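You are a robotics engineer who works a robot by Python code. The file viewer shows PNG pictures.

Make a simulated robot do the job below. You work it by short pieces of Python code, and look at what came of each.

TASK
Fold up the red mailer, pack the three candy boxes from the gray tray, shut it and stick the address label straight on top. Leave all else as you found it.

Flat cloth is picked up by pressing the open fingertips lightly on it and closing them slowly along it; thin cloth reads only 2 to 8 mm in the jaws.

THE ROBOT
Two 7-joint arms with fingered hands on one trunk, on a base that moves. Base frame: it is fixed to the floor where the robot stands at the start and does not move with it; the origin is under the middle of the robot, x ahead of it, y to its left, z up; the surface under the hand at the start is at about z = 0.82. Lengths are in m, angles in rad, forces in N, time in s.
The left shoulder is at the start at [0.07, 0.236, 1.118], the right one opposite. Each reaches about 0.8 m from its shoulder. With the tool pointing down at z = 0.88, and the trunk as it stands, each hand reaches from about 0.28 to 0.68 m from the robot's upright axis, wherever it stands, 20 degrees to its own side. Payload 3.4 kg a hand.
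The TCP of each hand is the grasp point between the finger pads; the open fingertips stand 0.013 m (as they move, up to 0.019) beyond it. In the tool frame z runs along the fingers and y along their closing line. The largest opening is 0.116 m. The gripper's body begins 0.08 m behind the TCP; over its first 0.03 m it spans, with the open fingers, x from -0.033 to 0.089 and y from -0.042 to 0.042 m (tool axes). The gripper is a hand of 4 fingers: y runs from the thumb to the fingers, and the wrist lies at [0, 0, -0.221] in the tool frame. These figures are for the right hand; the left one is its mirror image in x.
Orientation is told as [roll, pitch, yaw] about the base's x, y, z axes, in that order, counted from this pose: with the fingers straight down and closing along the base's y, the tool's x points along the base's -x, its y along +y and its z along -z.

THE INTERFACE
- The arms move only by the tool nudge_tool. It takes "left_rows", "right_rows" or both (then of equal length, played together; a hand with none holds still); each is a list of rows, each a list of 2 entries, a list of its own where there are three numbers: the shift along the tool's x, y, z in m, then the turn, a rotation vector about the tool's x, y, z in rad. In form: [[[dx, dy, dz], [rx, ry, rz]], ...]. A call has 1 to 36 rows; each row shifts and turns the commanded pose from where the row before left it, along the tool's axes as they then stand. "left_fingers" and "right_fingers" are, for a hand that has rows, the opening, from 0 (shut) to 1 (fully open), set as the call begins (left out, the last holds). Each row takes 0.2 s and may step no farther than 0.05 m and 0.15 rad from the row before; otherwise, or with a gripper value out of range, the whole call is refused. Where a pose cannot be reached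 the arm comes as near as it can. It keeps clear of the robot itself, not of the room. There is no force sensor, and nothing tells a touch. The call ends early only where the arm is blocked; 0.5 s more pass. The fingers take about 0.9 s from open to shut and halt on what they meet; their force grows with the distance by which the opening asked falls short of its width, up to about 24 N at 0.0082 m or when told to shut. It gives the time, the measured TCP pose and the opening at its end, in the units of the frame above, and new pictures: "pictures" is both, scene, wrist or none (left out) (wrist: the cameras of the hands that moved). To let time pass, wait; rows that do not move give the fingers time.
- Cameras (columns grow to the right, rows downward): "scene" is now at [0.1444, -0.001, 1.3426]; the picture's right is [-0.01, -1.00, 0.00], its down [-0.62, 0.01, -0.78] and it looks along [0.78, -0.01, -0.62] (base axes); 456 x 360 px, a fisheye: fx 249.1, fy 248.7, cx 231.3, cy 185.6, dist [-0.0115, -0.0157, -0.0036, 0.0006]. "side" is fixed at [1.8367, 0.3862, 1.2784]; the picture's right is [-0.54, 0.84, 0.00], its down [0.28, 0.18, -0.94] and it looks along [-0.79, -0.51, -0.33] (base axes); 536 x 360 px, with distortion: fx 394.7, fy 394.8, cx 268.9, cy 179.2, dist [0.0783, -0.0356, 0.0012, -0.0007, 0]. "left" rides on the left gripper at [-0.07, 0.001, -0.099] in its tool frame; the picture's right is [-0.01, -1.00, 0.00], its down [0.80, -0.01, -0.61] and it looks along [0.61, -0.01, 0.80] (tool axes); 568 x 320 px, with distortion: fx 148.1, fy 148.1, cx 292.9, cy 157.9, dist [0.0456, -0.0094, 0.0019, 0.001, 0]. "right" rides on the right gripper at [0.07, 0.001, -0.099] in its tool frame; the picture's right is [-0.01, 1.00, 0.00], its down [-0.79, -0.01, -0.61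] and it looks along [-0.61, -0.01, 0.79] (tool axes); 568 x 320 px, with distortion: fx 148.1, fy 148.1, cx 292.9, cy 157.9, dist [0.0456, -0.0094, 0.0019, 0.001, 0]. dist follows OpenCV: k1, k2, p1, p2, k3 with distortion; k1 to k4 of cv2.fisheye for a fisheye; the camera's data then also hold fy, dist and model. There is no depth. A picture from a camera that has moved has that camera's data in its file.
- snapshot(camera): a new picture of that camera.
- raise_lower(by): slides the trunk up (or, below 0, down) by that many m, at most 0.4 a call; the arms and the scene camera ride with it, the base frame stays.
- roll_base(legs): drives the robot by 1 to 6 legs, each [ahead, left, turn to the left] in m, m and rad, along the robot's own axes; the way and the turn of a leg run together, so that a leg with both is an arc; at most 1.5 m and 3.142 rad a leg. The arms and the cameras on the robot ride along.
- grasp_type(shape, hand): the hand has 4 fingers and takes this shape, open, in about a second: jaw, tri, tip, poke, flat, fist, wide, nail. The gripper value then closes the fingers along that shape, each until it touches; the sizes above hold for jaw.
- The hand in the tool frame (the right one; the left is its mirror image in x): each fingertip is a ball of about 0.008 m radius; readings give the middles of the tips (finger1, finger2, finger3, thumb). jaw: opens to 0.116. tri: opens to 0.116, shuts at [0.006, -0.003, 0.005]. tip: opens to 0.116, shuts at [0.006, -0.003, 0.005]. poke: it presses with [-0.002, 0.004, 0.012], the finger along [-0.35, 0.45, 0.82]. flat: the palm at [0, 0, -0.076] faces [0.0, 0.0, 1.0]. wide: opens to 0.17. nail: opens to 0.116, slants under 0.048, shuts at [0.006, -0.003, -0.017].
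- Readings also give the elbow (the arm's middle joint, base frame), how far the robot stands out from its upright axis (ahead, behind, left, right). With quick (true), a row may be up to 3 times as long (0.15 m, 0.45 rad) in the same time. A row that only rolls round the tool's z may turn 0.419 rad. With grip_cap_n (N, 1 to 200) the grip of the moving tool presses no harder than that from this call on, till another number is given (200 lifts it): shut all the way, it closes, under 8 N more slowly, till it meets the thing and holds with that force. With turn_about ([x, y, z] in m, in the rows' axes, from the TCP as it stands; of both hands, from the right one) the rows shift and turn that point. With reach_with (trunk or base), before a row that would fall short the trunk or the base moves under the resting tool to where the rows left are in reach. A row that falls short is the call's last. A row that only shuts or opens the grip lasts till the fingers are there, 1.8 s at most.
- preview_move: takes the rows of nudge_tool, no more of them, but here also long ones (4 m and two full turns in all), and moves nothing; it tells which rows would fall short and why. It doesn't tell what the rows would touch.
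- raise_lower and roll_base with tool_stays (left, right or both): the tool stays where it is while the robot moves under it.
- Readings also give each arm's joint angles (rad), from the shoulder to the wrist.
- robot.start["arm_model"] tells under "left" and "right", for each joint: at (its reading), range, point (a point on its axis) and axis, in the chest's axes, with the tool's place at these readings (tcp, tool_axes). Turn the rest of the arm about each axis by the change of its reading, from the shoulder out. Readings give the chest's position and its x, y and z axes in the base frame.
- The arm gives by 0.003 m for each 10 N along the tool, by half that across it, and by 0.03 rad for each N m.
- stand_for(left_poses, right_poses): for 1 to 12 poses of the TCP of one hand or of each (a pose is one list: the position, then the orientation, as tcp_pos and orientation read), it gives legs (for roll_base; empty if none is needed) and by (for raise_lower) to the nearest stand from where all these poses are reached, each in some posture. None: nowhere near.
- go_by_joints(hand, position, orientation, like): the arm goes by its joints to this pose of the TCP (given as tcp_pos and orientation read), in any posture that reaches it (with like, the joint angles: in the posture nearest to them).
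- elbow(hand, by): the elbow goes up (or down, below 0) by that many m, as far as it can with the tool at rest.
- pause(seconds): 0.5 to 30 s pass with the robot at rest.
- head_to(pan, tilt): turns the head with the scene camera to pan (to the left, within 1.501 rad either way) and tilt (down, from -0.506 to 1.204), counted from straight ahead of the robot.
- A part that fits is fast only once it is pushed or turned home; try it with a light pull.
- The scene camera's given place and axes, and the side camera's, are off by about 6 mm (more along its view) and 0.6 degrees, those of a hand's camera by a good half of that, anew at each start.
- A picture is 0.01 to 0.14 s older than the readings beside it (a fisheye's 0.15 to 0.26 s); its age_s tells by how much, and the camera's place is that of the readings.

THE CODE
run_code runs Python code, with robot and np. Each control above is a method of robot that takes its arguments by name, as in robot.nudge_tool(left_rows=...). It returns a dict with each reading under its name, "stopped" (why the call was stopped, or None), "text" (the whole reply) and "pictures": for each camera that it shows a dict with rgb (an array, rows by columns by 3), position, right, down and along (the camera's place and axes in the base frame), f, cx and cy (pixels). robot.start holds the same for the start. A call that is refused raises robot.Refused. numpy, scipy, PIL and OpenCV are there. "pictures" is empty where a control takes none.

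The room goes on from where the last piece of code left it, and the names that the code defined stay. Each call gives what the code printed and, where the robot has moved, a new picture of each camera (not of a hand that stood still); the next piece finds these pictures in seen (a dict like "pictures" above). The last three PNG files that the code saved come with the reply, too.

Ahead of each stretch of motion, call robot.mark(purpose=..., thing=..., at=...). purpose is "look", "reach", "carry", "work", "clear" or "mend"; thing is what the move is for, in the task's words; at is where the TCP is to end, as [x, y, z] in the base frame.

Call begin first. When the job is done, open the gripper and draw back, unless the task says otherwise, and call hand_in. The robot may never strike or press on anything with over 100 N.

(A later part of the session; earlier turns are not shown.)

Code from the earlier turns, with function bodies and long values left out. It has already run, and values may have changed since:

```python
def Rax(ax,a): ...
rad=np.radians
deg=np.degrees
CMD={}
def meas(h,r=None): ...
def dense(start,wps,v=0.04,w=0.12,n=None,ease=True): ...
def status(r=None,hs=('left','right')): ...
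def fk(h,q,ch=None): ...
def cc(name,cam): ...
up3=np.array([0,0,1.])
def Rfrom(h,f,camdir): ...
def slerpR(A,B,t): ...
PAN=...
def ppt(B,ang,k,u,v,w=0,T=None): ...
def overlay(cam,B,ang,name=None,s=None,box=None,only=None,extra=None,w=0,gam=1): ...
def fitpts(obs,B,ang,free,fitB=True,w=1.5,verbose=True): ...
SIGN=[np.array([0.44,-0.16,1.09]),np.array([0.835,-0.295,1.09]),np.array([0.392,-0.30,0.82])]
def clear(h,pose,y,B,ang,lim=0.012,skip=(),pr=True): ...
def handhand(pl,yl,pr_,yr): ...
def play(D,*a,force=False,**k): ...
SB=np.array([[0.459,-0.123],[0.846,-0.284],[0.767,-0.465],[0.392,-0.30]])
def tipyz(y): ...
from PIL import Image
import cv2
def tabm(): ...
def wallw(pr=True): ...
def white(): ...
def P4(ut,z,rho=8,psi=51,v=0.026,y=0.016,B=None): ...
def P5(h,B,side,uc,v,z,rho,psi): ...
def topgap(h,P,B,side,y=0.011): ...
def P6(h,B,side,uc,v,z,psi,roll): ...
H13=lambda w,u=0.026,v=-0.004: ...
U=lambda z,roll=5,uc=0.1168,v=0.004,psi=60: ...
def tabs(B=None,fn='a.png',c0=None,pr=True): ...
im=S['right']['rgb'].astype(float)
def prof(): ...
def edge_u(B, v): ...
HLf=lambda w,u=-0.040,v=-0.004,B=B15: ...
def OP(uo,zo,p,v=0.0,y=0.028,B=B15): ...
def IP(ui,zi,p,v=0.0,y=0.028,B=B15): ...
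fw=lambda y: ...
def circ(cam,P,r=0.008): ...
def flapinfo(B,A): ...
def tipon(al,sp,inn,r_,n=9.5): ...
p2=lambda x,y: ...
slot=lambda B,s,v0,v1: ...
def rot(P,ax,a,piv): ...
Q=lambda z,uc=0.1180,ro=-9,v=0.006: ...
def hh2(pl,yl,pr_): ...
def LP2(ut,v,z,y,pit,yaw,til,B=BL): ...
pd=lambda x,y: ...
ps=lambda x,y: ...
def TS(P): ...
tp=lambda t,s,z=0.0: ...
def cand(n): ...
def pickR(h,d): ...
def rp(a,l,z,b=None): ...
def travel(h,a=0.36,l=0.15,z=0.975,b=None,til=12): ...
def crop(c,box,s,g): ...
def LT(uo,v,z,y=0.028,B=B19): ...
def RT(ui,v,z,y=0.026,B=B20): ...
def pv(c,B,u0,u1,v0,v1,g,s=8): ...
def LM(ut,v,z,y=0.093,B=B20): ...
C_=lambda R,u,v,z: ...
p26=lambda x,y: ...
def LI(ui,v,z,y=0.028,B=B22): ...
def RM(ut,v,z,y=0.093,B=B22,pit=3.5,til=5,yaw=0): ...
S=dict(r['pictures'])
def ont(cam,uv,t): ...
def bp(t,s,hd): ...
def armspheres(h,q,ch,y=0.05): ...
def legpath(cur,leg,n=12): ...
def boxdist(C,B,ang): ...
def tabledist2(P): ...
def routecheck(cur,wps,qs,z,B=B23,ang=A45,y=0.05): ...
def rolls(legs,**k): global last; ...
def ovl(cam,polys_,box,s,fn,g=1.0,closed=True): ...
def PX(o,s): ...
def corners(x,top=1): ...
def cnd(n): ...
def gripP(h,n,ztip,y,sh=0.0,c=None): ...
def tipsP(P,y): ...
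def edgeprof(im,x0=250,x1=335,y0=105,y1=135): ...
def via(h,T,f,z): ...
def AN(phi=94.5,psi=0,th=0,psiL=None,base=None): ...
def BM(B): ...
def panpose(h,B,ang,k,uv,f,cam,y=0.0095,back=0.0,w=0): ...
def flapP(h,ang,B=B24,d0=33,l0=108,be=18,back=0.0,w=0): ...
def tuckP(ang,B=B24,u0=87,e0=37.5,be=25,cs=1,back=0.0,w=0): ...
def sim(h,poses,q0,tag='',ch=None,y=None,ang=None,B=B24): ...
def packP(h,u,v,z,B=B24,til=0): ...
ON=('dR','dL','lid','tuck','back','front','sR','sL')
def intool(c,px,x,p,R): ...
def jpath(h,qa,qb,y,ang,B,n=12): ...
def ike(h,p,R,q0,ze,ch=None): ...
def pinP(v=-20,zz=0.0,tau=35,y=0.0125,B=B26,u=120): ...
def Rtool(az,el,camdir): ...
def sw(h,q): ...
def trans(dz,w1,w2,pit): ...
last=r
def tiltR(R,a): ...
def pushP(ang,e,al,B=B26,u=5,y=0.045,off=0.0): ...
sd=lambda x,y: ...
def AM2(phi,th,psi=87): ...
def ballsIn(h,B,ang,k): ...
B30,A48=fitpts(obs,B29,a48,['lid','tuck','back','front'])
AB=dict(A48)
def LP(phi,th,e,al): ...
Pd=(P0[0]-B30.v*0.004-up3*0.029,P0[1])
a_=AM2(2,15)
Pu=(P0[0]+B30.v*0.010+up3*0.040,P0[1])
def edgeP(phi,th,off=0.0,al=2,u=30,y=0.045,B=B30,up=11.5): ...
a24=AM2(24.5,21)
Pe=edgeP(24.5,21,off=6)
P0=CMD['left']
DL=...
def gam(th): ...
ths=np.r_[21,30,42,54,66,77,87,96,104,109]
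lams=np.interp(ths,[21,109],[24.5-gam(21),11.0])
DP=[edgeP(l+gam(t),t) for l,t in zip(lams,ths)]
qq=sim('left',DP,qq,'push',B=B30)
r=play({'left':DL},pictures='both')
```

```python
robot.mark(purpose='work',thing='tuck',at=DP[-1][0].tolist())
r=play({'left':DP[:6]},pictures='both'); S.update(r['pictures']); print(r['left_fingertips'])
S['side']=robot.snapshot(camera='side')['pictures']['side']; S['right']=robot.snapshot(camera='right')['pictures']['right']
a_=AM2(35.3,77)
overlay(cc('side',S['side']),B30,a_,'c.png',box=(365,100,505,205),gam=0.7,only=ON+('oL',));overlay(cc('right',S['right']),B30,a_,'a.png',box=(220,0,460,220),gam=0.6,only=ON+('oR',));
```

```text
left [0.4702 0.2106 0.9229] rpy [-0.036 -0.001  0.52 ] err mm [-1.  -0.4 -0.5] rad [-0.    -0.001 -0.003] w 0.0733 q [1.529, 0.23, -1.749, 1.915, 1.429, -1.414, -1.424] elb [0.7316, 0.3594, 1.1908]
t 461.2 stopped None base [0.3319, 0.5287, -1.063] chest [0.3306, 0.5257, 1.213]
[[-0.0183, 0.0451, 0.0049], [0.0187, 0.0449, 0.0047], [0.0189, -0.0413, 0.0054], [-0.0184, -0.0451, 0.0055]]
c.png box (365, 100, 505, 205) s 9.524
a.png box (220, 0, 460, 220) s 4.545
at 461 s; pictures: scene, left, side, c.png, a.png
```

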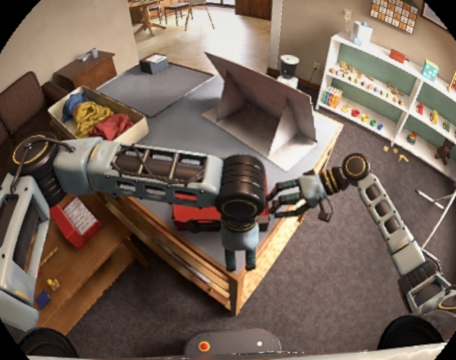

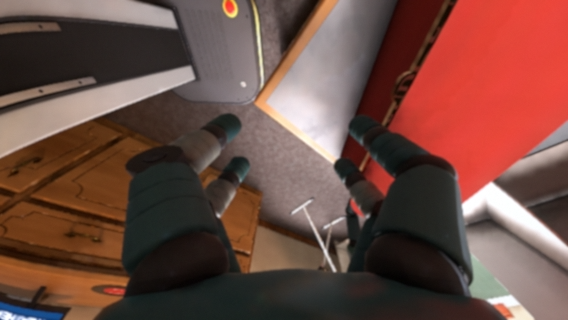

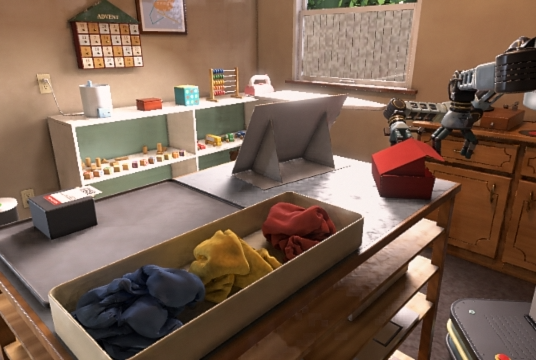

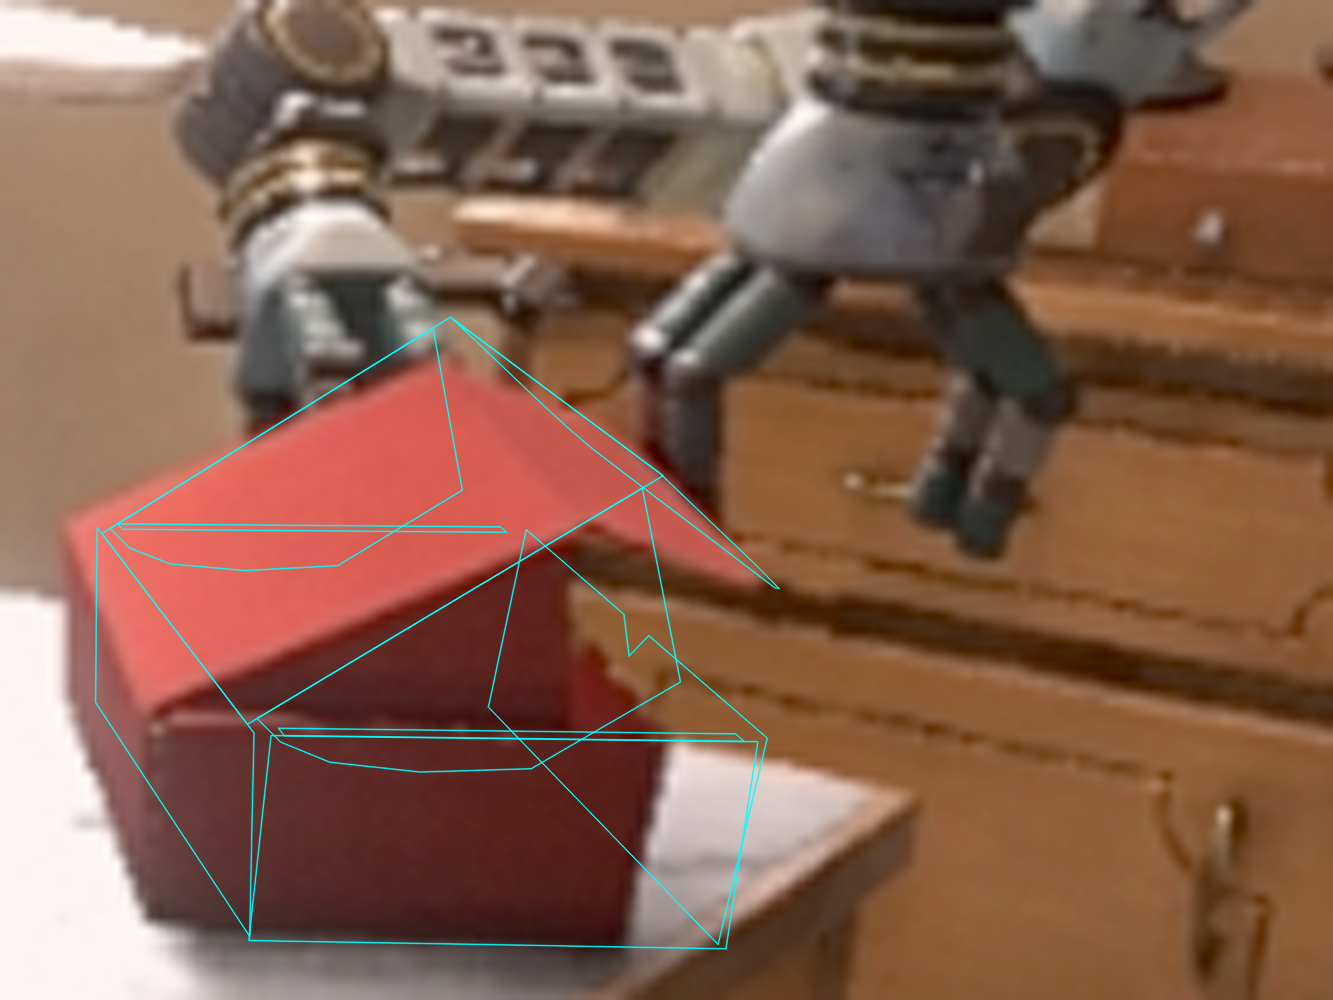

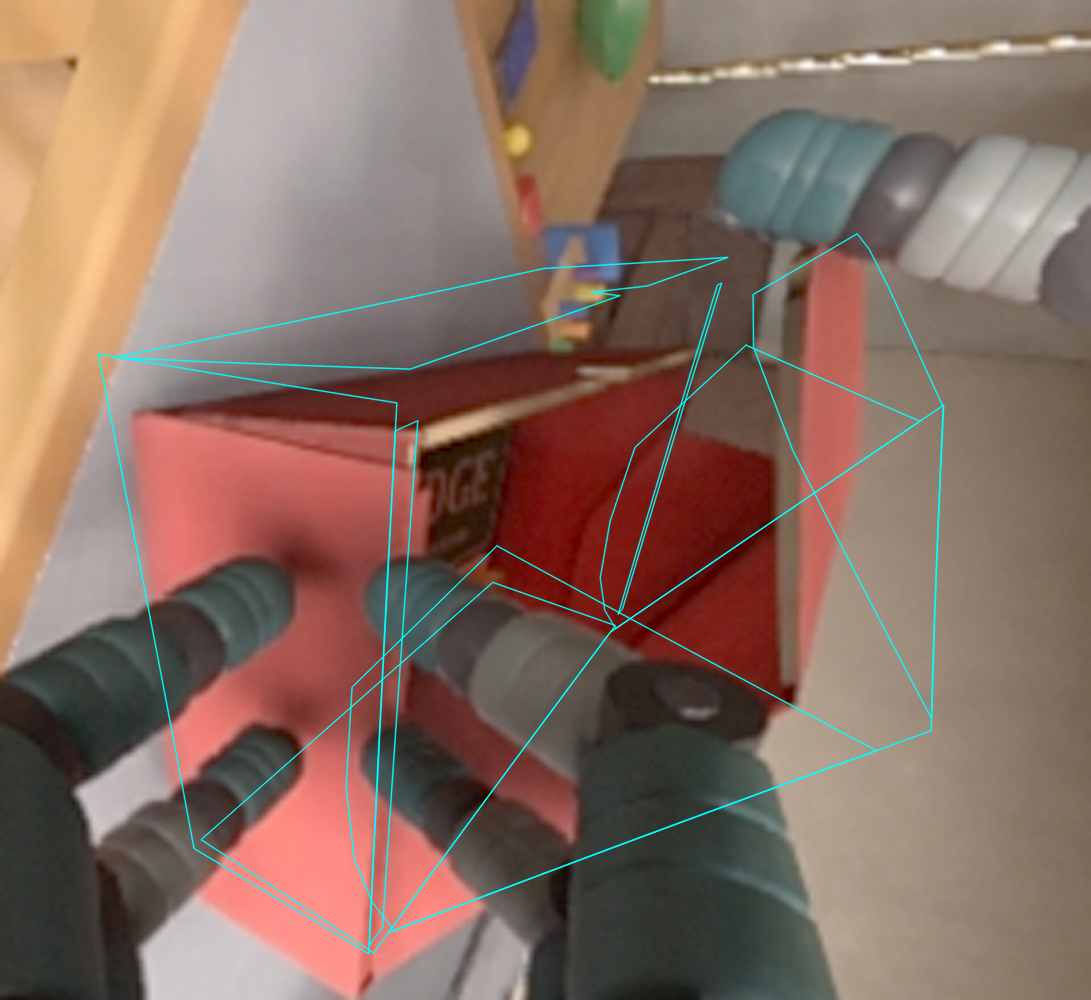

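```python
cR=cc('right',S['right']); cS=cc('scene',S['scene']); cD=cc('side',S['side']); cL=cc('left',S['left']); qa=PX((220,0),4.545)
obs=[(cR,'front',(115.6,-140,0),qa(425,436)),(cR,'front',(-115.6,-140,0),qa(688,353)),(cR,'oR',(118,-71,-1.5),qa(135,413)),(cR,'oR',(188.5,-71,-1.5),qa(410,467)),(cR,'oR',(188.5,71,-1.5),qa(358,997)),
 (cR,'lid',(107.4,279.8,0),qa(795,700)),(cR,'front',(0,-129,0),qa(585,372)),
 (cD,'lid',(-107.4,279.8,0),sd(597,524)),(cD,'tuck',(-97,338,0),sd(765,590)),(cD,'back',(115.6,139.6,-1.5),sd(62,522)),(cD,'lid',(107.4,279.8,-1.5),sd(440,355)),(cD,'back',(-115.6,139.6,-1.5),sd(147,715)),(cD,'oL',(-118,-71,-1.5),sd(627,938))]
B31,A49=fitpts(obs,B30,AM2(29,47),['lid','tuck','back','front']); print(B30.inv(B31.c).round(4),deg(B31.a-B30.a),'phi',180-A49['back']-A49['lid'])
print(ballsIn('left',B31,A49,'tuck')); p,R=meas('right'); print((B31.inv(np.array([p+R@np.array(x) for x in last['right_fingertips']]))*1000).round(1)); status()
overlay(cR,B31,A49,'a.png',box=(220,0,460,230),gam=0.6,only=ON+('oR',));overlay(cS,B31,A49,'b.png',box=(150,110,370,270),gam=0.7,only=ON);overlay(cL,B31,A49,'c.png',box=(250,0,568,260),gam=0.8,only=ON)
print(B31.inv(np.array(SB)).round(3) if np.array(SB).shape[1]==3 else SB)
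```

```text
c [0.5777 0.0867 0.8235] a -154.85 {'lid': np.float64(67.5), 'tuck': np.float64(49.1), 'back': np.float64(84.5), 'front': np.float64(86.4)} res [[0.2, 0.2], [3.0, -0.6], [-2.1, -0.5], [0.7, 1.1], [-0.1, -1.6], [0.4, -1.1], [-1.0, 0.7], [-1.3, -0.2], [-1.0, -0.6], [-0.8, -0.4], [-0.6, -0.2], [-0.8, 0.5], [-0.4, 1.6]]
[-0.0002  0.0199  0.    ] -4.811306703981383 phi 27.991740917525007
[[ 30.1 441.6 -20.4]
 [ 66.9 438.6 -19.4]
 [ 60.1 357.6   9.3]
 [ 22.7 356.8   9.5]]
[[127.  -53.8  71.9]
 [123.4 -15.7  71.8]
 [137.7 -14.2  48.4]
 [141.3 -52.5  48.4]]
left [0.4702 0.2106 0.9229] rpy [-0.036 -0.001  0.52 ] err mm [-1.  -0.4 -0.5] rad [-0.    -0.001 -0.003] w 0.0733 q [1.529, 0.23, -1.749, 1.915, 1.429, -1.414, -1.424] elb [0.7316, 0.3594, 1.1908]
right [0.4407 0.0596 0.8867] rpy [ 0.963 -0.007 -1.048] err mm [-0.2  0.4  1. ] rad [-0.005 -0.006 -0.004] w 0.0128 q [0.314, 0.606, -0.354, 1.585, 1.593, -1.403, -1.321] elb [0.0748, 0.1925, 0.9978]
t 461.2 stopped None base [0.3319, 0.5287, -1.063] chest [0.3306, 0.5257, 1.213]
a.png box (220, 0, 460, 230) s 4.348
b.png box (150, 110, 370, 270) s 6.25
c.png box (250, 0, 568, 260) s 3.846
[[ 0.459 -0.123]
 [ 0.846 -0.284]
 [ 0.767 -0.465]
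 [ 0.392 -0.3  ]]
at 461 s; pictures: a.png, b.png, c.png
```

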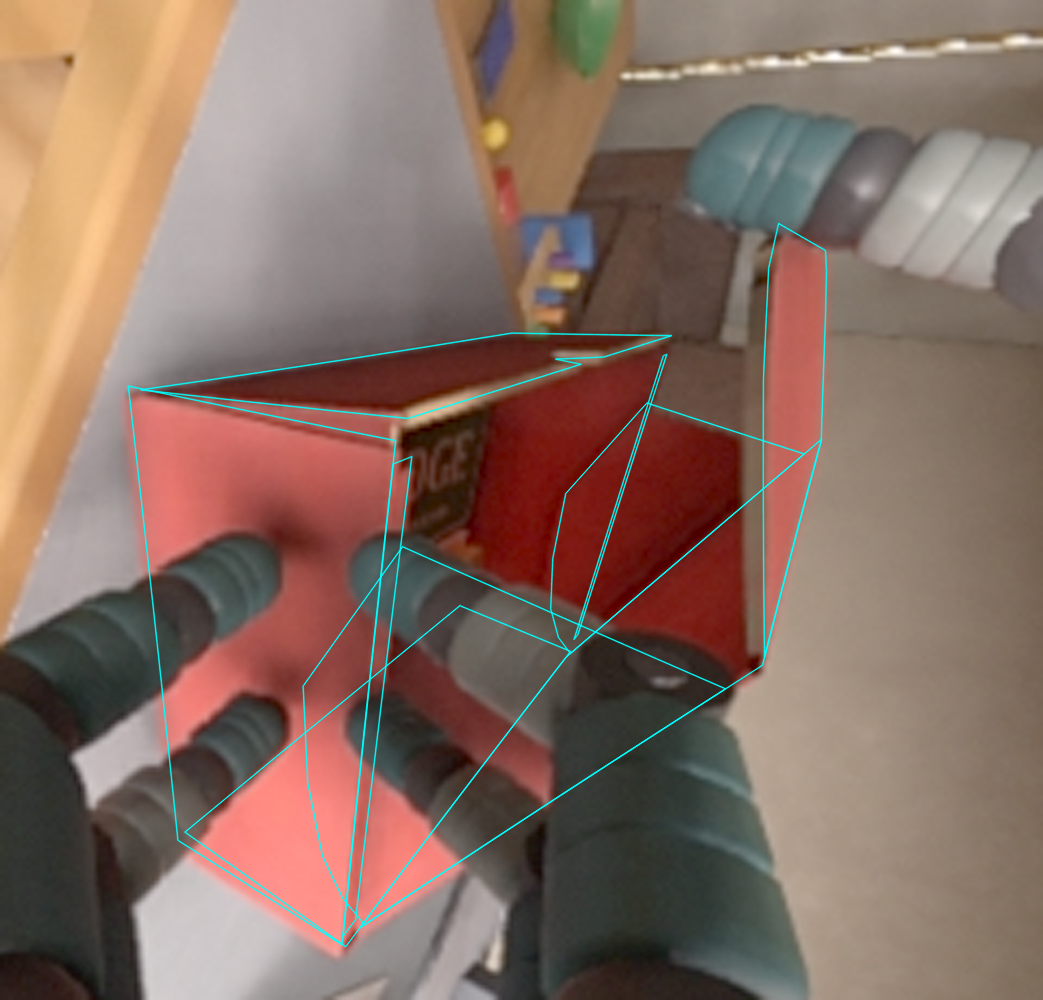

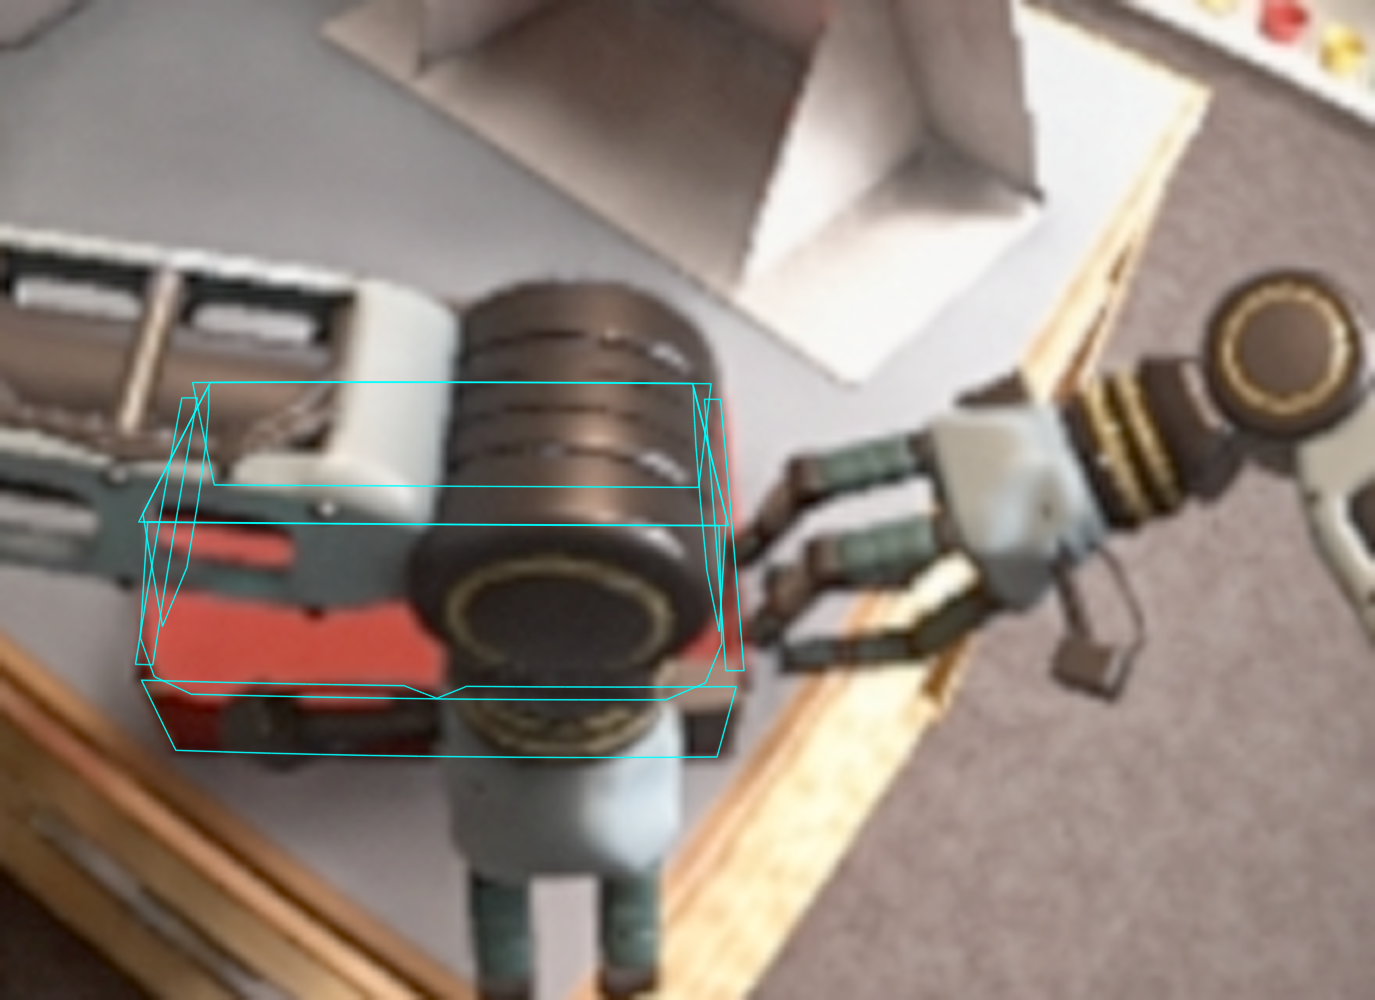

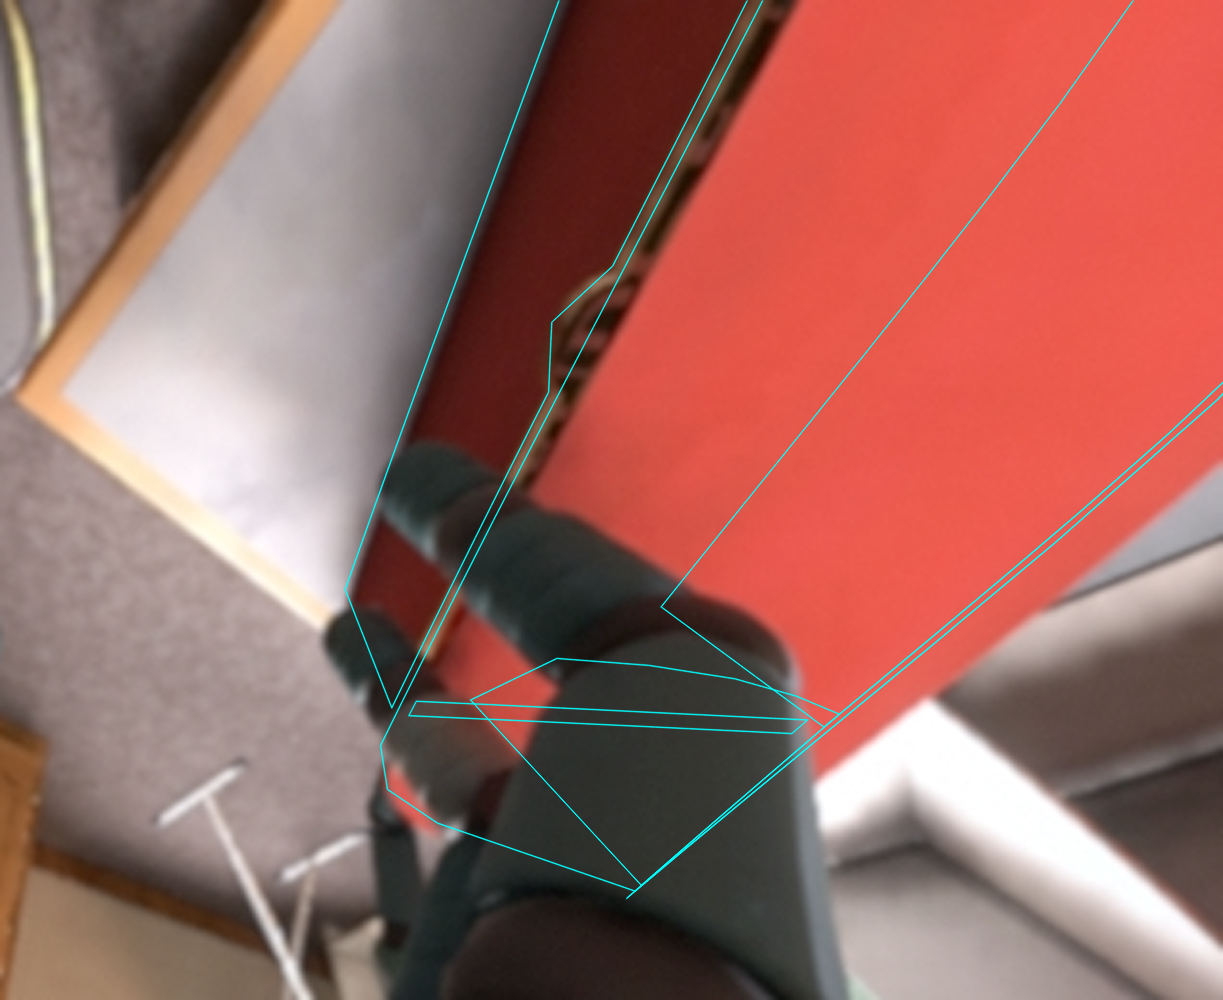

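```python
status()
print(A49)
```

```text
left [0.4702 0.2106 0.9229] rpy [-0.036 -0.001  0.52 ] err mm [-1.  -0.4 -0.5] rad [-0.    -0.001 -0.003] w 0.0733 q [1.529, 0.23, -1.749, 1.915, 1.429, -1.414, -1.424] elb [0.7316, 0.3594, 1.1908]
right [0.4407 0.0596 0.8867] rpy [ 0.963 -0.007 -1.048] err mm [-0.2  0.4  1. ] rad [-0.005 -0.006 -0.004] w 0.0128 q [0.314, 0.606, -0.354, 1.585, 1.593, -1.403, -1.321] elb [0.0748, 0.1925, 0.9978]
t 461.2 stopped None base [0.3319, 0.5287, -1.063] chest [0.3306, 0.5257, 1.213]
{'front': np.float64(86.43087728187976), 'back': np.float64(84.48960993239784), 'eFL': 90, 'eBL': 90, 'oL': 90, 'sL': 90, 'iL': 90, 'eFR': 90, 'eBR': 90, 'oR': 90, 'sR': 90, 'iR': 90, 'lid': np.float64(67.51864915007715), 'dR': 87, 'dL': 87, 'tuck': np.float64(49.11180445043299)}
at 461 s; pictures: none, as the robot has not moved
```

```python
for c in ['scene','side','left','right']:
    r=robot.snapshot(camera=c)
    S['n50'+c]=r['pictures'][c]
overlay(S['n50scene'],B31,A49,'a.png',box=(130,90,400,330),only=['lid','tuck','front'])
overlay(sd(S['n50side']) if callable(sd) else S['n50side'],B31,A49,'b.png',box=(200,100,400,260),only=['lid','tuck','front','back'])
im=np.concatenate([cv2.resize(S['n50left']['rgb'],None,fx=2,fy=2,interpolation=cv2.INTER_CUBIC),cv2.resize(S['n50right']['rgb'],None,fx=2,fy=2,interpolation=cv2.INTER_CUBIC)],0)
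Image.fromarray(im).save('c.png')
print({k:(PAN[k][0],np.round(np.array(PAN[k][3])*1000,1).tolist()) for k in ['front','back','lid','tuck','dR','sR','oR']})
```

```text
a.png box (130, 90, 400, 330) s 4.167
Traceback (most recent call last):
  File "code303", line 5, in <module>
    overlay(sd(S['n50side']) if callable(sd) else S['n50side'],B31,A49,'b.png',box=(200,100,400,260),only=['lid','tuck','front','back'])
            ~~^^^^^^^^^^^^^^
TypeError: <lambda>() missing 1 required positional argument: 'y'
at 461 s; pictures: a.png
```

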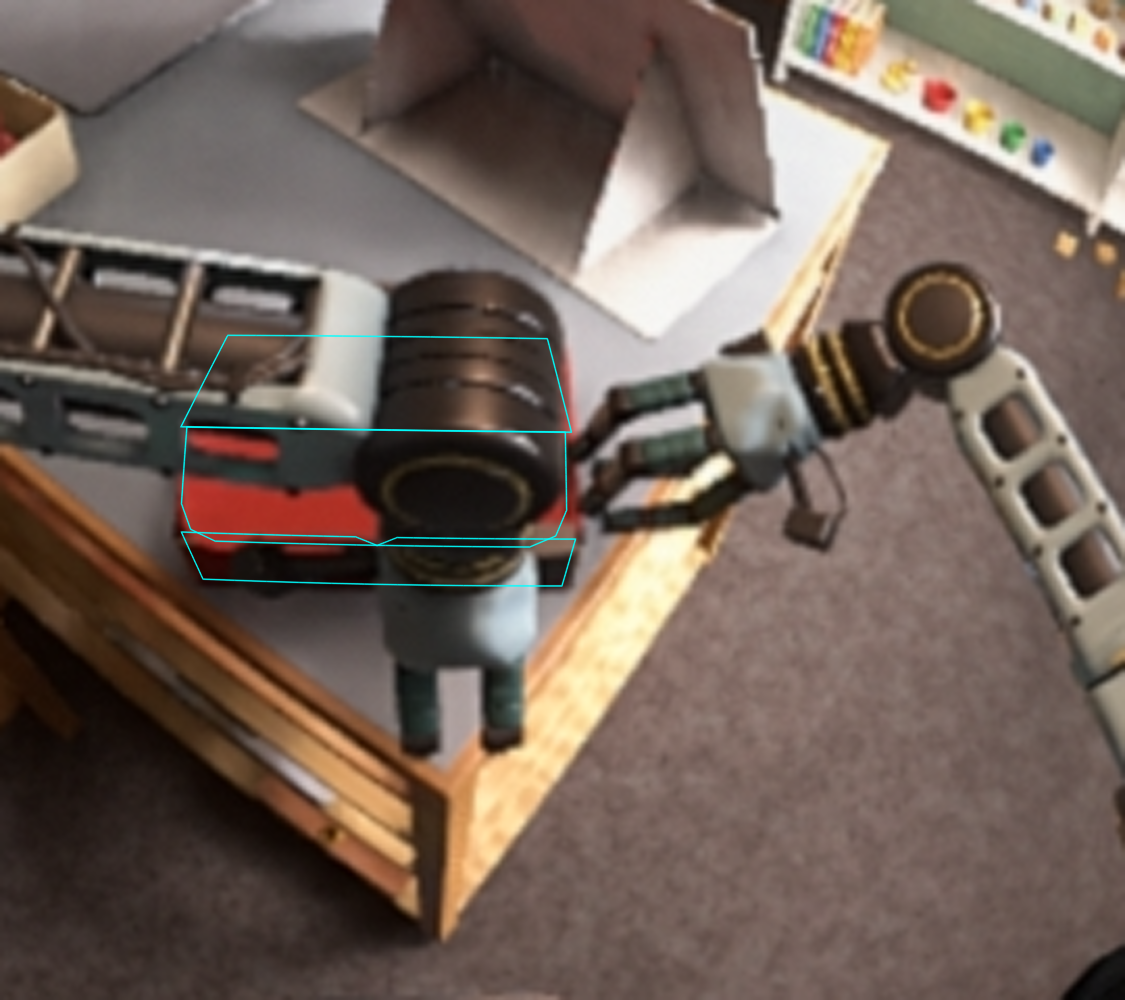

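```python
overlay(S['n50side'],B31,A49,'b.png',box=(200,100,400,260),only=['lid','tuck','front','back'])
im=np.concatenate([cv2.resize(S['n50left']['rgb'],None,fx=2,fy=2,interpolation=cv2.INTER_CUBIC),cv2.resize(S['n50right']['rgb'],None,fx=2,fy=2,interpolation=cv2.INTER_CUBIC)],0)
Image.fromarray(im).save('c.png')
print({k:(PAN[k][0],np.round(np.array(PAN[k][3])*1000,1).tolist()) for k in ['front','back','lid','tuck','dR','sR','oR']})
print(AB)
```

```text
b.png box (200, 100, 400, 260) s 6.25
{'front': ('floor', [[-115600.0, -71400.0], [115600.0, -71400.0], [115600.0, -140000.0], [12000.0, -140000.0], [0.0, -129000.0], [-12000.0, -140000.0], [-115600.0, -140000.0]]), 'back': ('floor', [[-115600.0, 71400.0], [115600.0, 71400.0], [115600.0, 139600.0], [-115600.0, 139600.0]]), 'lid': ('back', [[-107400.0, 139600.0], [107400.0, 139600.0], [107400.0, 279800.0], [-107400.0, 279800.0]]), 'tuck': ('lid', [[-104000.0, 279800.0], [104000.0, 279800.0], [104000.0, 323000.0], [98000.0, 337000.0], [84000.0, 343000.0], [-84000.0, 343000.0], [-98000.0, 337000.0], [-104000.0, 323000.0]]), 'dR': ('lid', [[107400.0, 143000.0], [118000.0, 145000.0], [132000.0, 154000.0], [150000.0, 175000.0], [167500.0, 203000.0], [167500.0, 253000.0], [107400.0, 273000.0]]), 'sR': ('oR', [[187500.0, -68500.0], [194600.0, -68500.0], [194600.0, 68500.0], [187500.0, 68500.0]]), 'oR': ('floor', [[119100.0, -72500.0], [187500.0, -72500.0], [187500.0, 72500.0], [119100.0, 72500.0]])}
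{'front': 85.7, 'back': 85.5, 'eFL': 90, 'eBL': 90, 'oL': 90, 'sL': 90, 'iL': 90, 'eFR': 90, 'eBR': 90, 'oR': 90, 'sR': 90, 'iR': 90, 'lid': np.float64(57.682964470846386), 'dR': 87, 'dL': 87, 'tuck': np.float64(43.5683932234655)}
at 461 s; pictures: b.png, c.png
```

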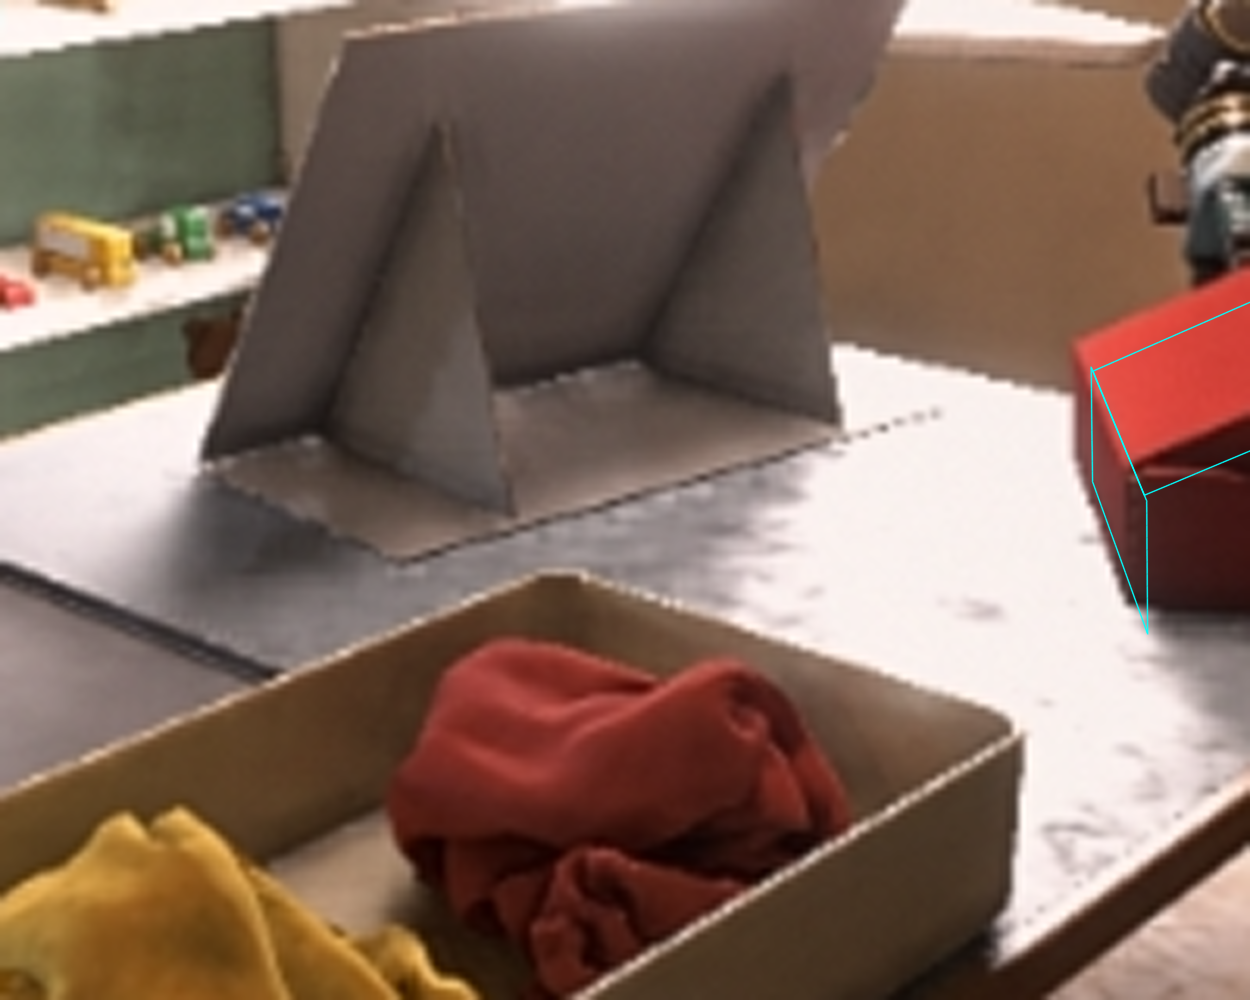

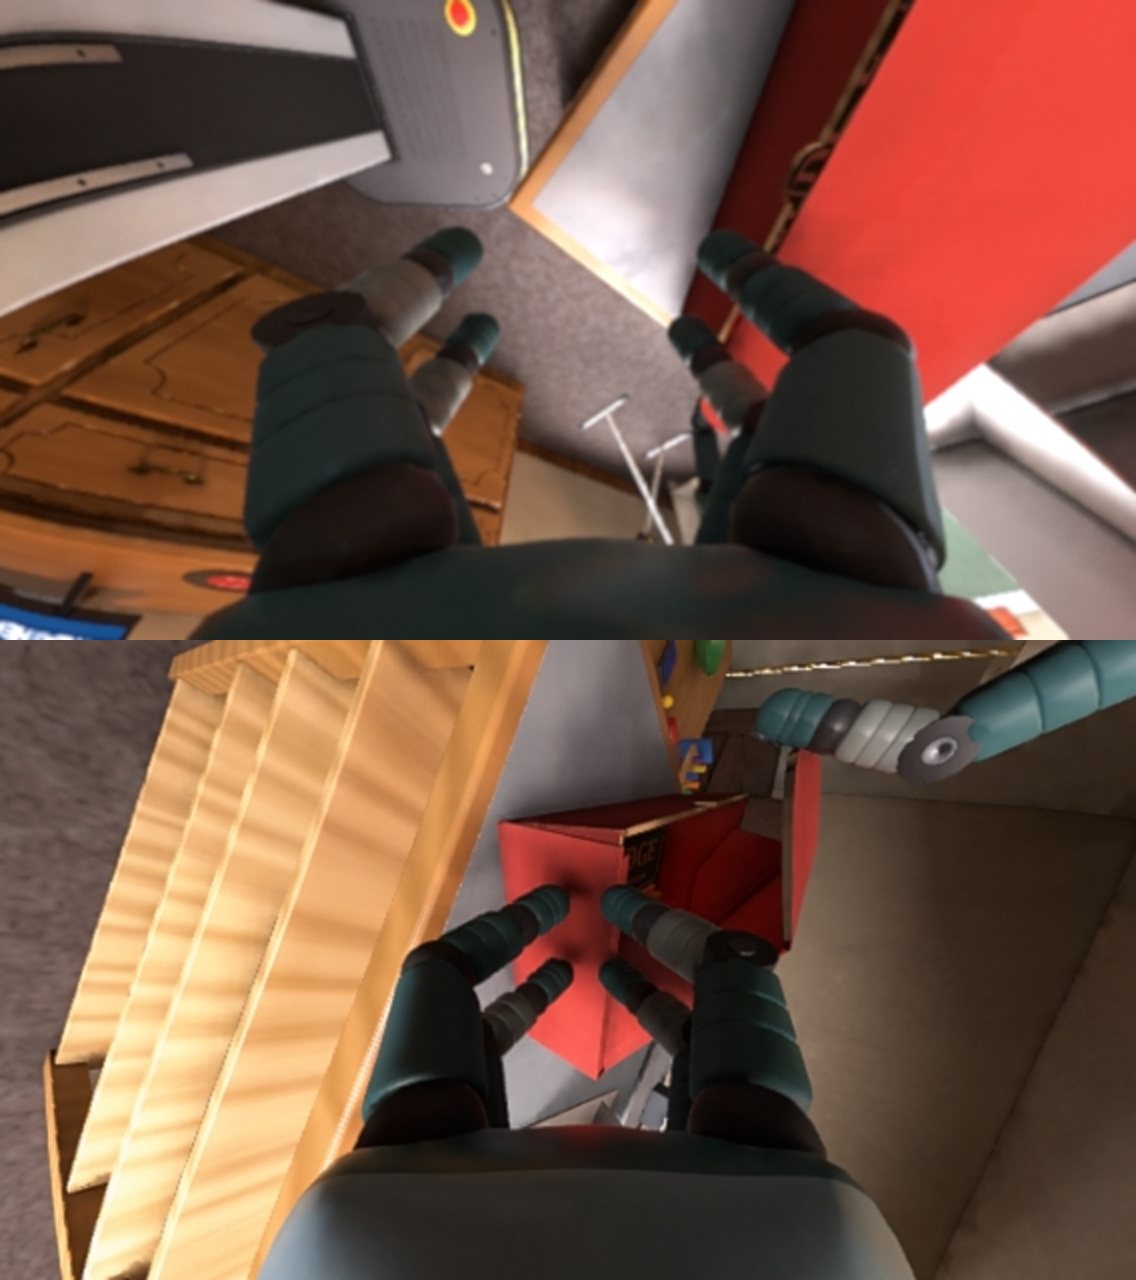

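```python
for c in ['scene','side','left','right']:
    S['n50'+c]=cc(c,S['n50'+c])
overlay(S['n50side'],B31,A49,'b.png',box=(340,100,500,230),only=['lid','tuck','front','back','oL'])
overlay(S['n50right'],B31,A49,'c.png',box=(220,40,440,240),only=['lid','tuck','front','back','oR','sR'])
overlay(S['n50left'],B31,A49,'a.png',box=(300,0,568,240),only=['lid','tuck','front'])
```

```text
b.png box (340, 100, 500, 230) s 7.692
c.png box (220, 40, 440, 240) s 5.0
a.png box (300, 0, 568, 240) s 4.167
at 461 s; pictures: b.png, c.png, a.png
```

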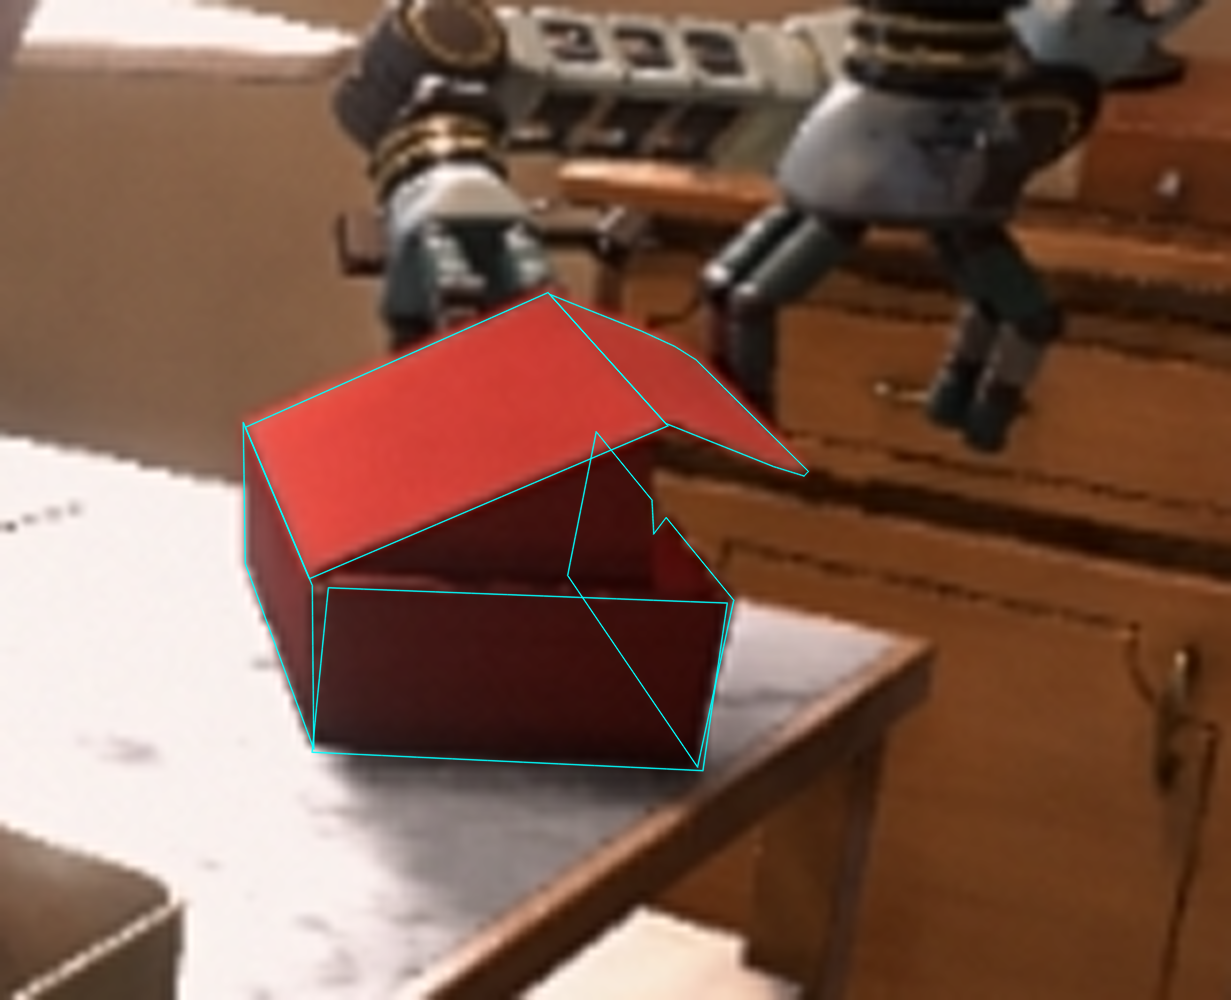

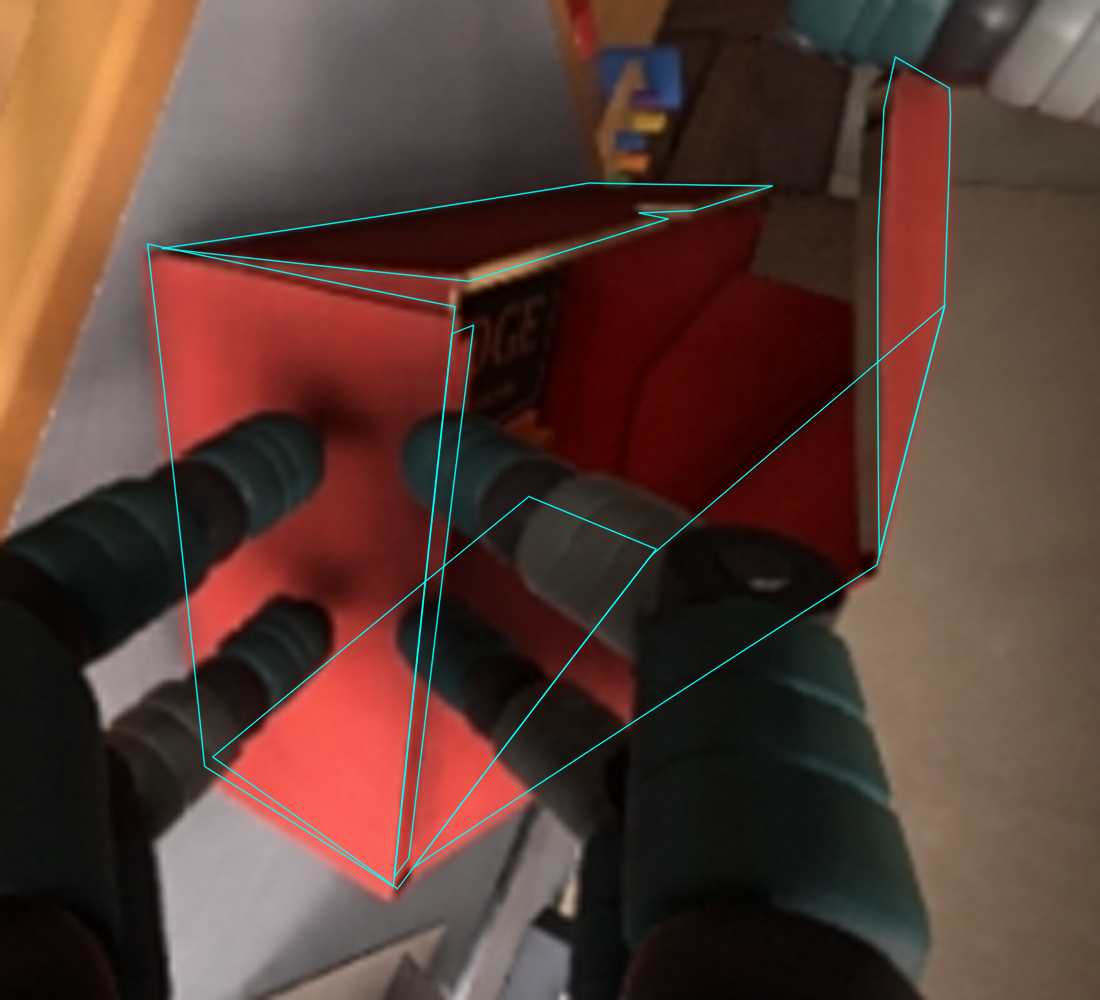

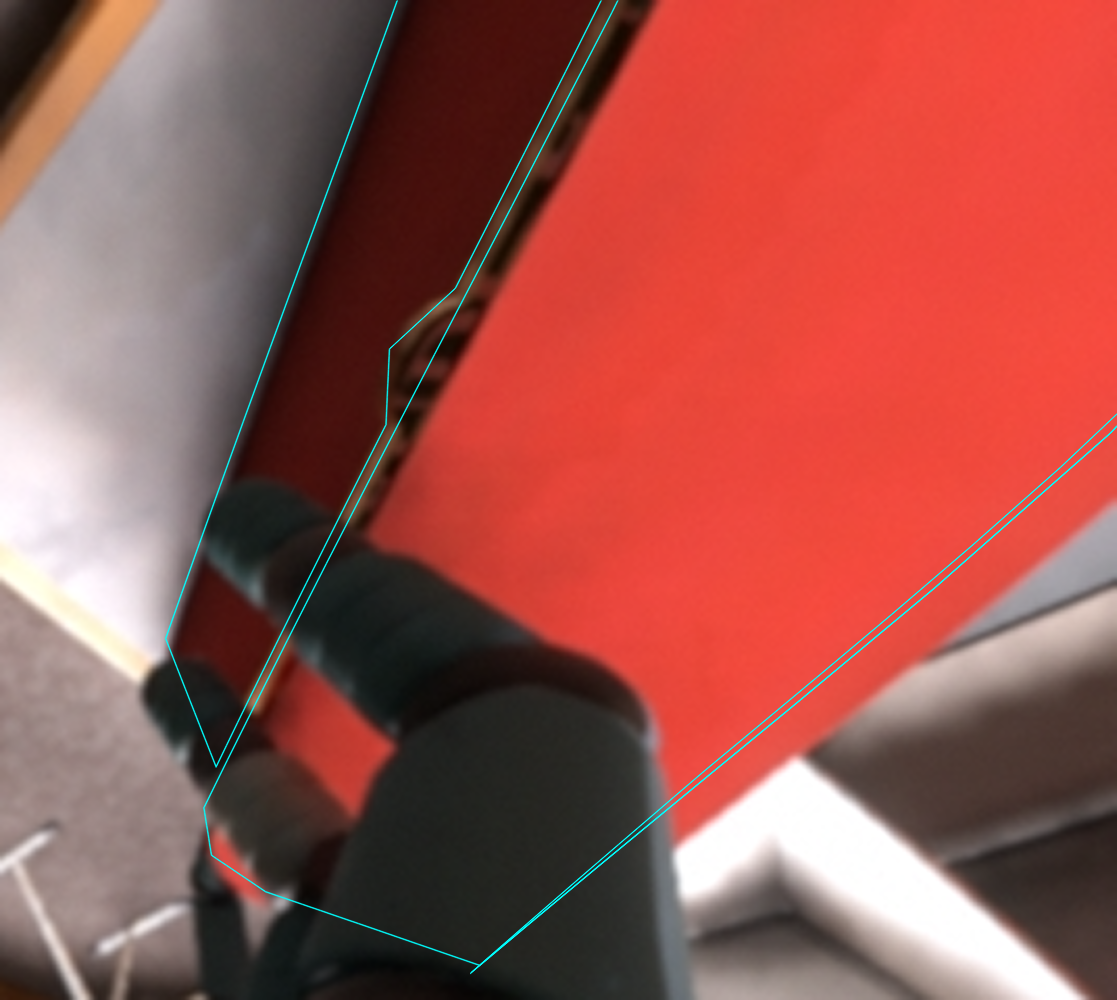

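```python
print('SIGN',B31.inv(np.array(SIGN)).round(3)); print('SB',B31.inv(np.array([[s[0],s[1],0.82] for s in SB])).round(3))
qR=np.array(last['right_joint angles']); qL=np.array(last['left_joint angles'])
print('R sh',B31.inv(fk('right',qR,None)[2][1]).round(3),'L sh',B31.inv(fk('left',qL,None)[2][1]).round(3))
print('table corner',B31.inv(tp(0,0,0.82)).round(3),B31.inv(tp(0,0.36,0.82)).round(3))
def stopP(u,z,tau,yaw,y=0.014,B=B31,ang=A49,gap=0.0,roll=0):
    """camera-side upper/lower tips against the back wall; (u,z) = middle of those tips"""
    d=-B.u*np.cos(rad(yaw))-B.v*np.sin(rad(yaw))
    f=d*np.cos(rad(tau))-up3*np.sin(rad(tau)); c=-B.v*np.cos(rad(yaw))+B.u*np.sin(rad(yaw))
    R=Rfrom('right',f,c); R=Rax(f,rad(roll))@R
    w=ppt(B,ang,'back',u,71.4+z,-9.5-gap)
    return (w-R[:,0]*0.019-R[:,2]*tipyz(y),R)
Aw=AN(37,87,110,base=A49)
for u,z,tau,yaw in [(85,45,35,8),(85,45,50,8),(70,48,50,8),(70,48,65,10),(85,45,25,6),(60,48,35,8),(60,50,70,15),(90,45,35,0)]:
    P=stopP(u,z,tau,yaw)
    print(u,z,tau,yaw,'hh',handhand(edgeP(37,110,B=B31,u=50),0.045,P,0.014))
    sim('right',dense(CMD['right'],[P]),qR,B=B31,y=0.014); clear('right',P,0.014,B31,Aw)
```

```text
SIGN [[ 0.229  0.165  0.266]
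 [-0.071  0.455  0.266]
 [ 0.332  0.271 -0.004]]
SB [[ 0.197  0.139 -0.004]
 [-0.085  0.45  -0.004]
 [ 0.063  0.58  -0.004]
 [ 0.332  0.271 -0.004]]
R sh [ 0.268 -0.42   0.386] L sh [-0.203 -0.451  0.386]
table corner [ 0.048 -0.202 -0.004] [ 0.257  0.092 -0.004]
85 45 35 8 hh (0.12, 'distb-', 'cam')
 right q [ 1.11  0.11 -0.53  0.2   1.5  -1.44 -1.86] maxstep 0.45 worst 0.0069 elb [ 0.27 -0.16  0.29] wr [0.26 0.12 0.17] card 0.026
   right back: distc+ -3, tipc+ -2, tipc- 2, distc- 3 | lid: distc+ -3, tipc+ 4 | eBR: distc- 4 | oR: distc- 7 | iR: distc- 12
85 45 50 8 hh (0.102, 'distb-', 'cam')
 right q [ 1.04  0.16 -0.64  0.53  1.32 -1.43 -1.57] maxstep 0.31 worst 0.0000 elb [ 0.28 -0.17  0.27] wr [0.23 0.12 0.21] card 0.009
   right back: distc+ -4, tipc+ -2, tipc- 2, distc- 3 | lid: distc+ -4, tipc+ 7 | eBR: distc- 4 | oR: distc- 7 | iR: distc- 11
70 48 50 8 hh (0.093, 'distb-', 'cam')
 right q [ 1.05  0.13 -0.64  0.52  1.31 -1.42 -1.55] maxstep 0.31 worst 0.0000 elb [ 0.27 -0.17  0.27] wr [0.21 0.12 0.22] card 0.013
   right back: distc+ -4, tipc+ -2, tipc- 2, distc- 3 | lid: distc+ -4, tipc+ 4 | eBR: distc- 5, proxc- 10 | oR: distc- 8, proxc- 12
70 48 65 10 hh (0.08, 'distb-', 'cam')
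 right q [ 1.09  0.1  -0.77  0.61  1.14 -1.46 -1.39] maxstep 0.26 worst 0.0000 elb [ 0.26 -0.17  0.28] wr [0.16 0.12 0.25] card 0.032
   right back: distc+ -5, tipc+ -3, tipc- 3, distc- 3 | lid: distc+ -5, tipc+ 6, distc- 8 | eBR: distc- 5, proxc- 9 | dR: distc- 11 | oR: distc- 10, proxc- 11
85 45 25 6 hh (0.127, 'distb-', 'cam')
 right q [ 1.05  0.13 -0.45  0.2   1.61 -1.45 -1.92] maxstep 0.69 worst 0.0136 elb [ 0.28 -0.17  0.27] wr [0.28 0.11 0.14] card 0.050
   right back: distc+ -3, tipc+ -2, tipc- 2, distc- 2 | lid: distc+ -3, tipc+ 4 | eBR: distc- 4 | dR: distc+ 11 | oR: distc- 5 | iR: distc- 11
60 48 35 8 hh (0.102, 'distb-', 'cam')
 right q [ 1.11  0.07 -0.54  0.2   1.51 -1.41 -1.83] maxstep 0.45 worst 0.0069 elb [ 0.25 -0.16  0.29] wr [0.24 0.12 0.18] card 0.025
   right back: distc+ -3, tipc+ -2, tipc- 2, distc- 3 | lid: distc+ -3, tipc+ 2 | eBR: proxc- 6, distc- 7 | oR: proxc- 8, distc- 9
60 50 70 15 hh (0.077, 'distb-', 'cam')
 right q [ 1.18 -0.01 -0.83  0.45  1.1  -1.46 -1.47] maxstep 0.28 worst 0.0000 elb [ 0.23 -0.16  0.3 ] wr [0.13 0.12 0.26] card 0.050
   right back: distc+ -7, tipc+ -4, tipc- 4, distc- 5 | lid: distc+ -7, tipc+ 5, distc- 8 | eBR: distc- 11 | dR: distc- 12
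90 45 35 0 hh (0.111, 'distb-', 'cam')
 right q [ 0.88  0.24 -0.48  0.63  1.49 -1.37 -1.59] maxstep 0.27 worst 0.0000 elb [ 0.3  -0.19  0.24] wr [0.27 0.1  0.17] card 0.043
   right back: distc+ -3, tipc+ -1, distc- 0, tipc- 1 | lid: distc+ -3, tipc+ 5 | eBR: distc- 1, tipc- 11 | dR: distc+ 11 | oR: distc- 2 | iR: distc- 8
at 461 s; pictures: none, as the robot has not moved
```

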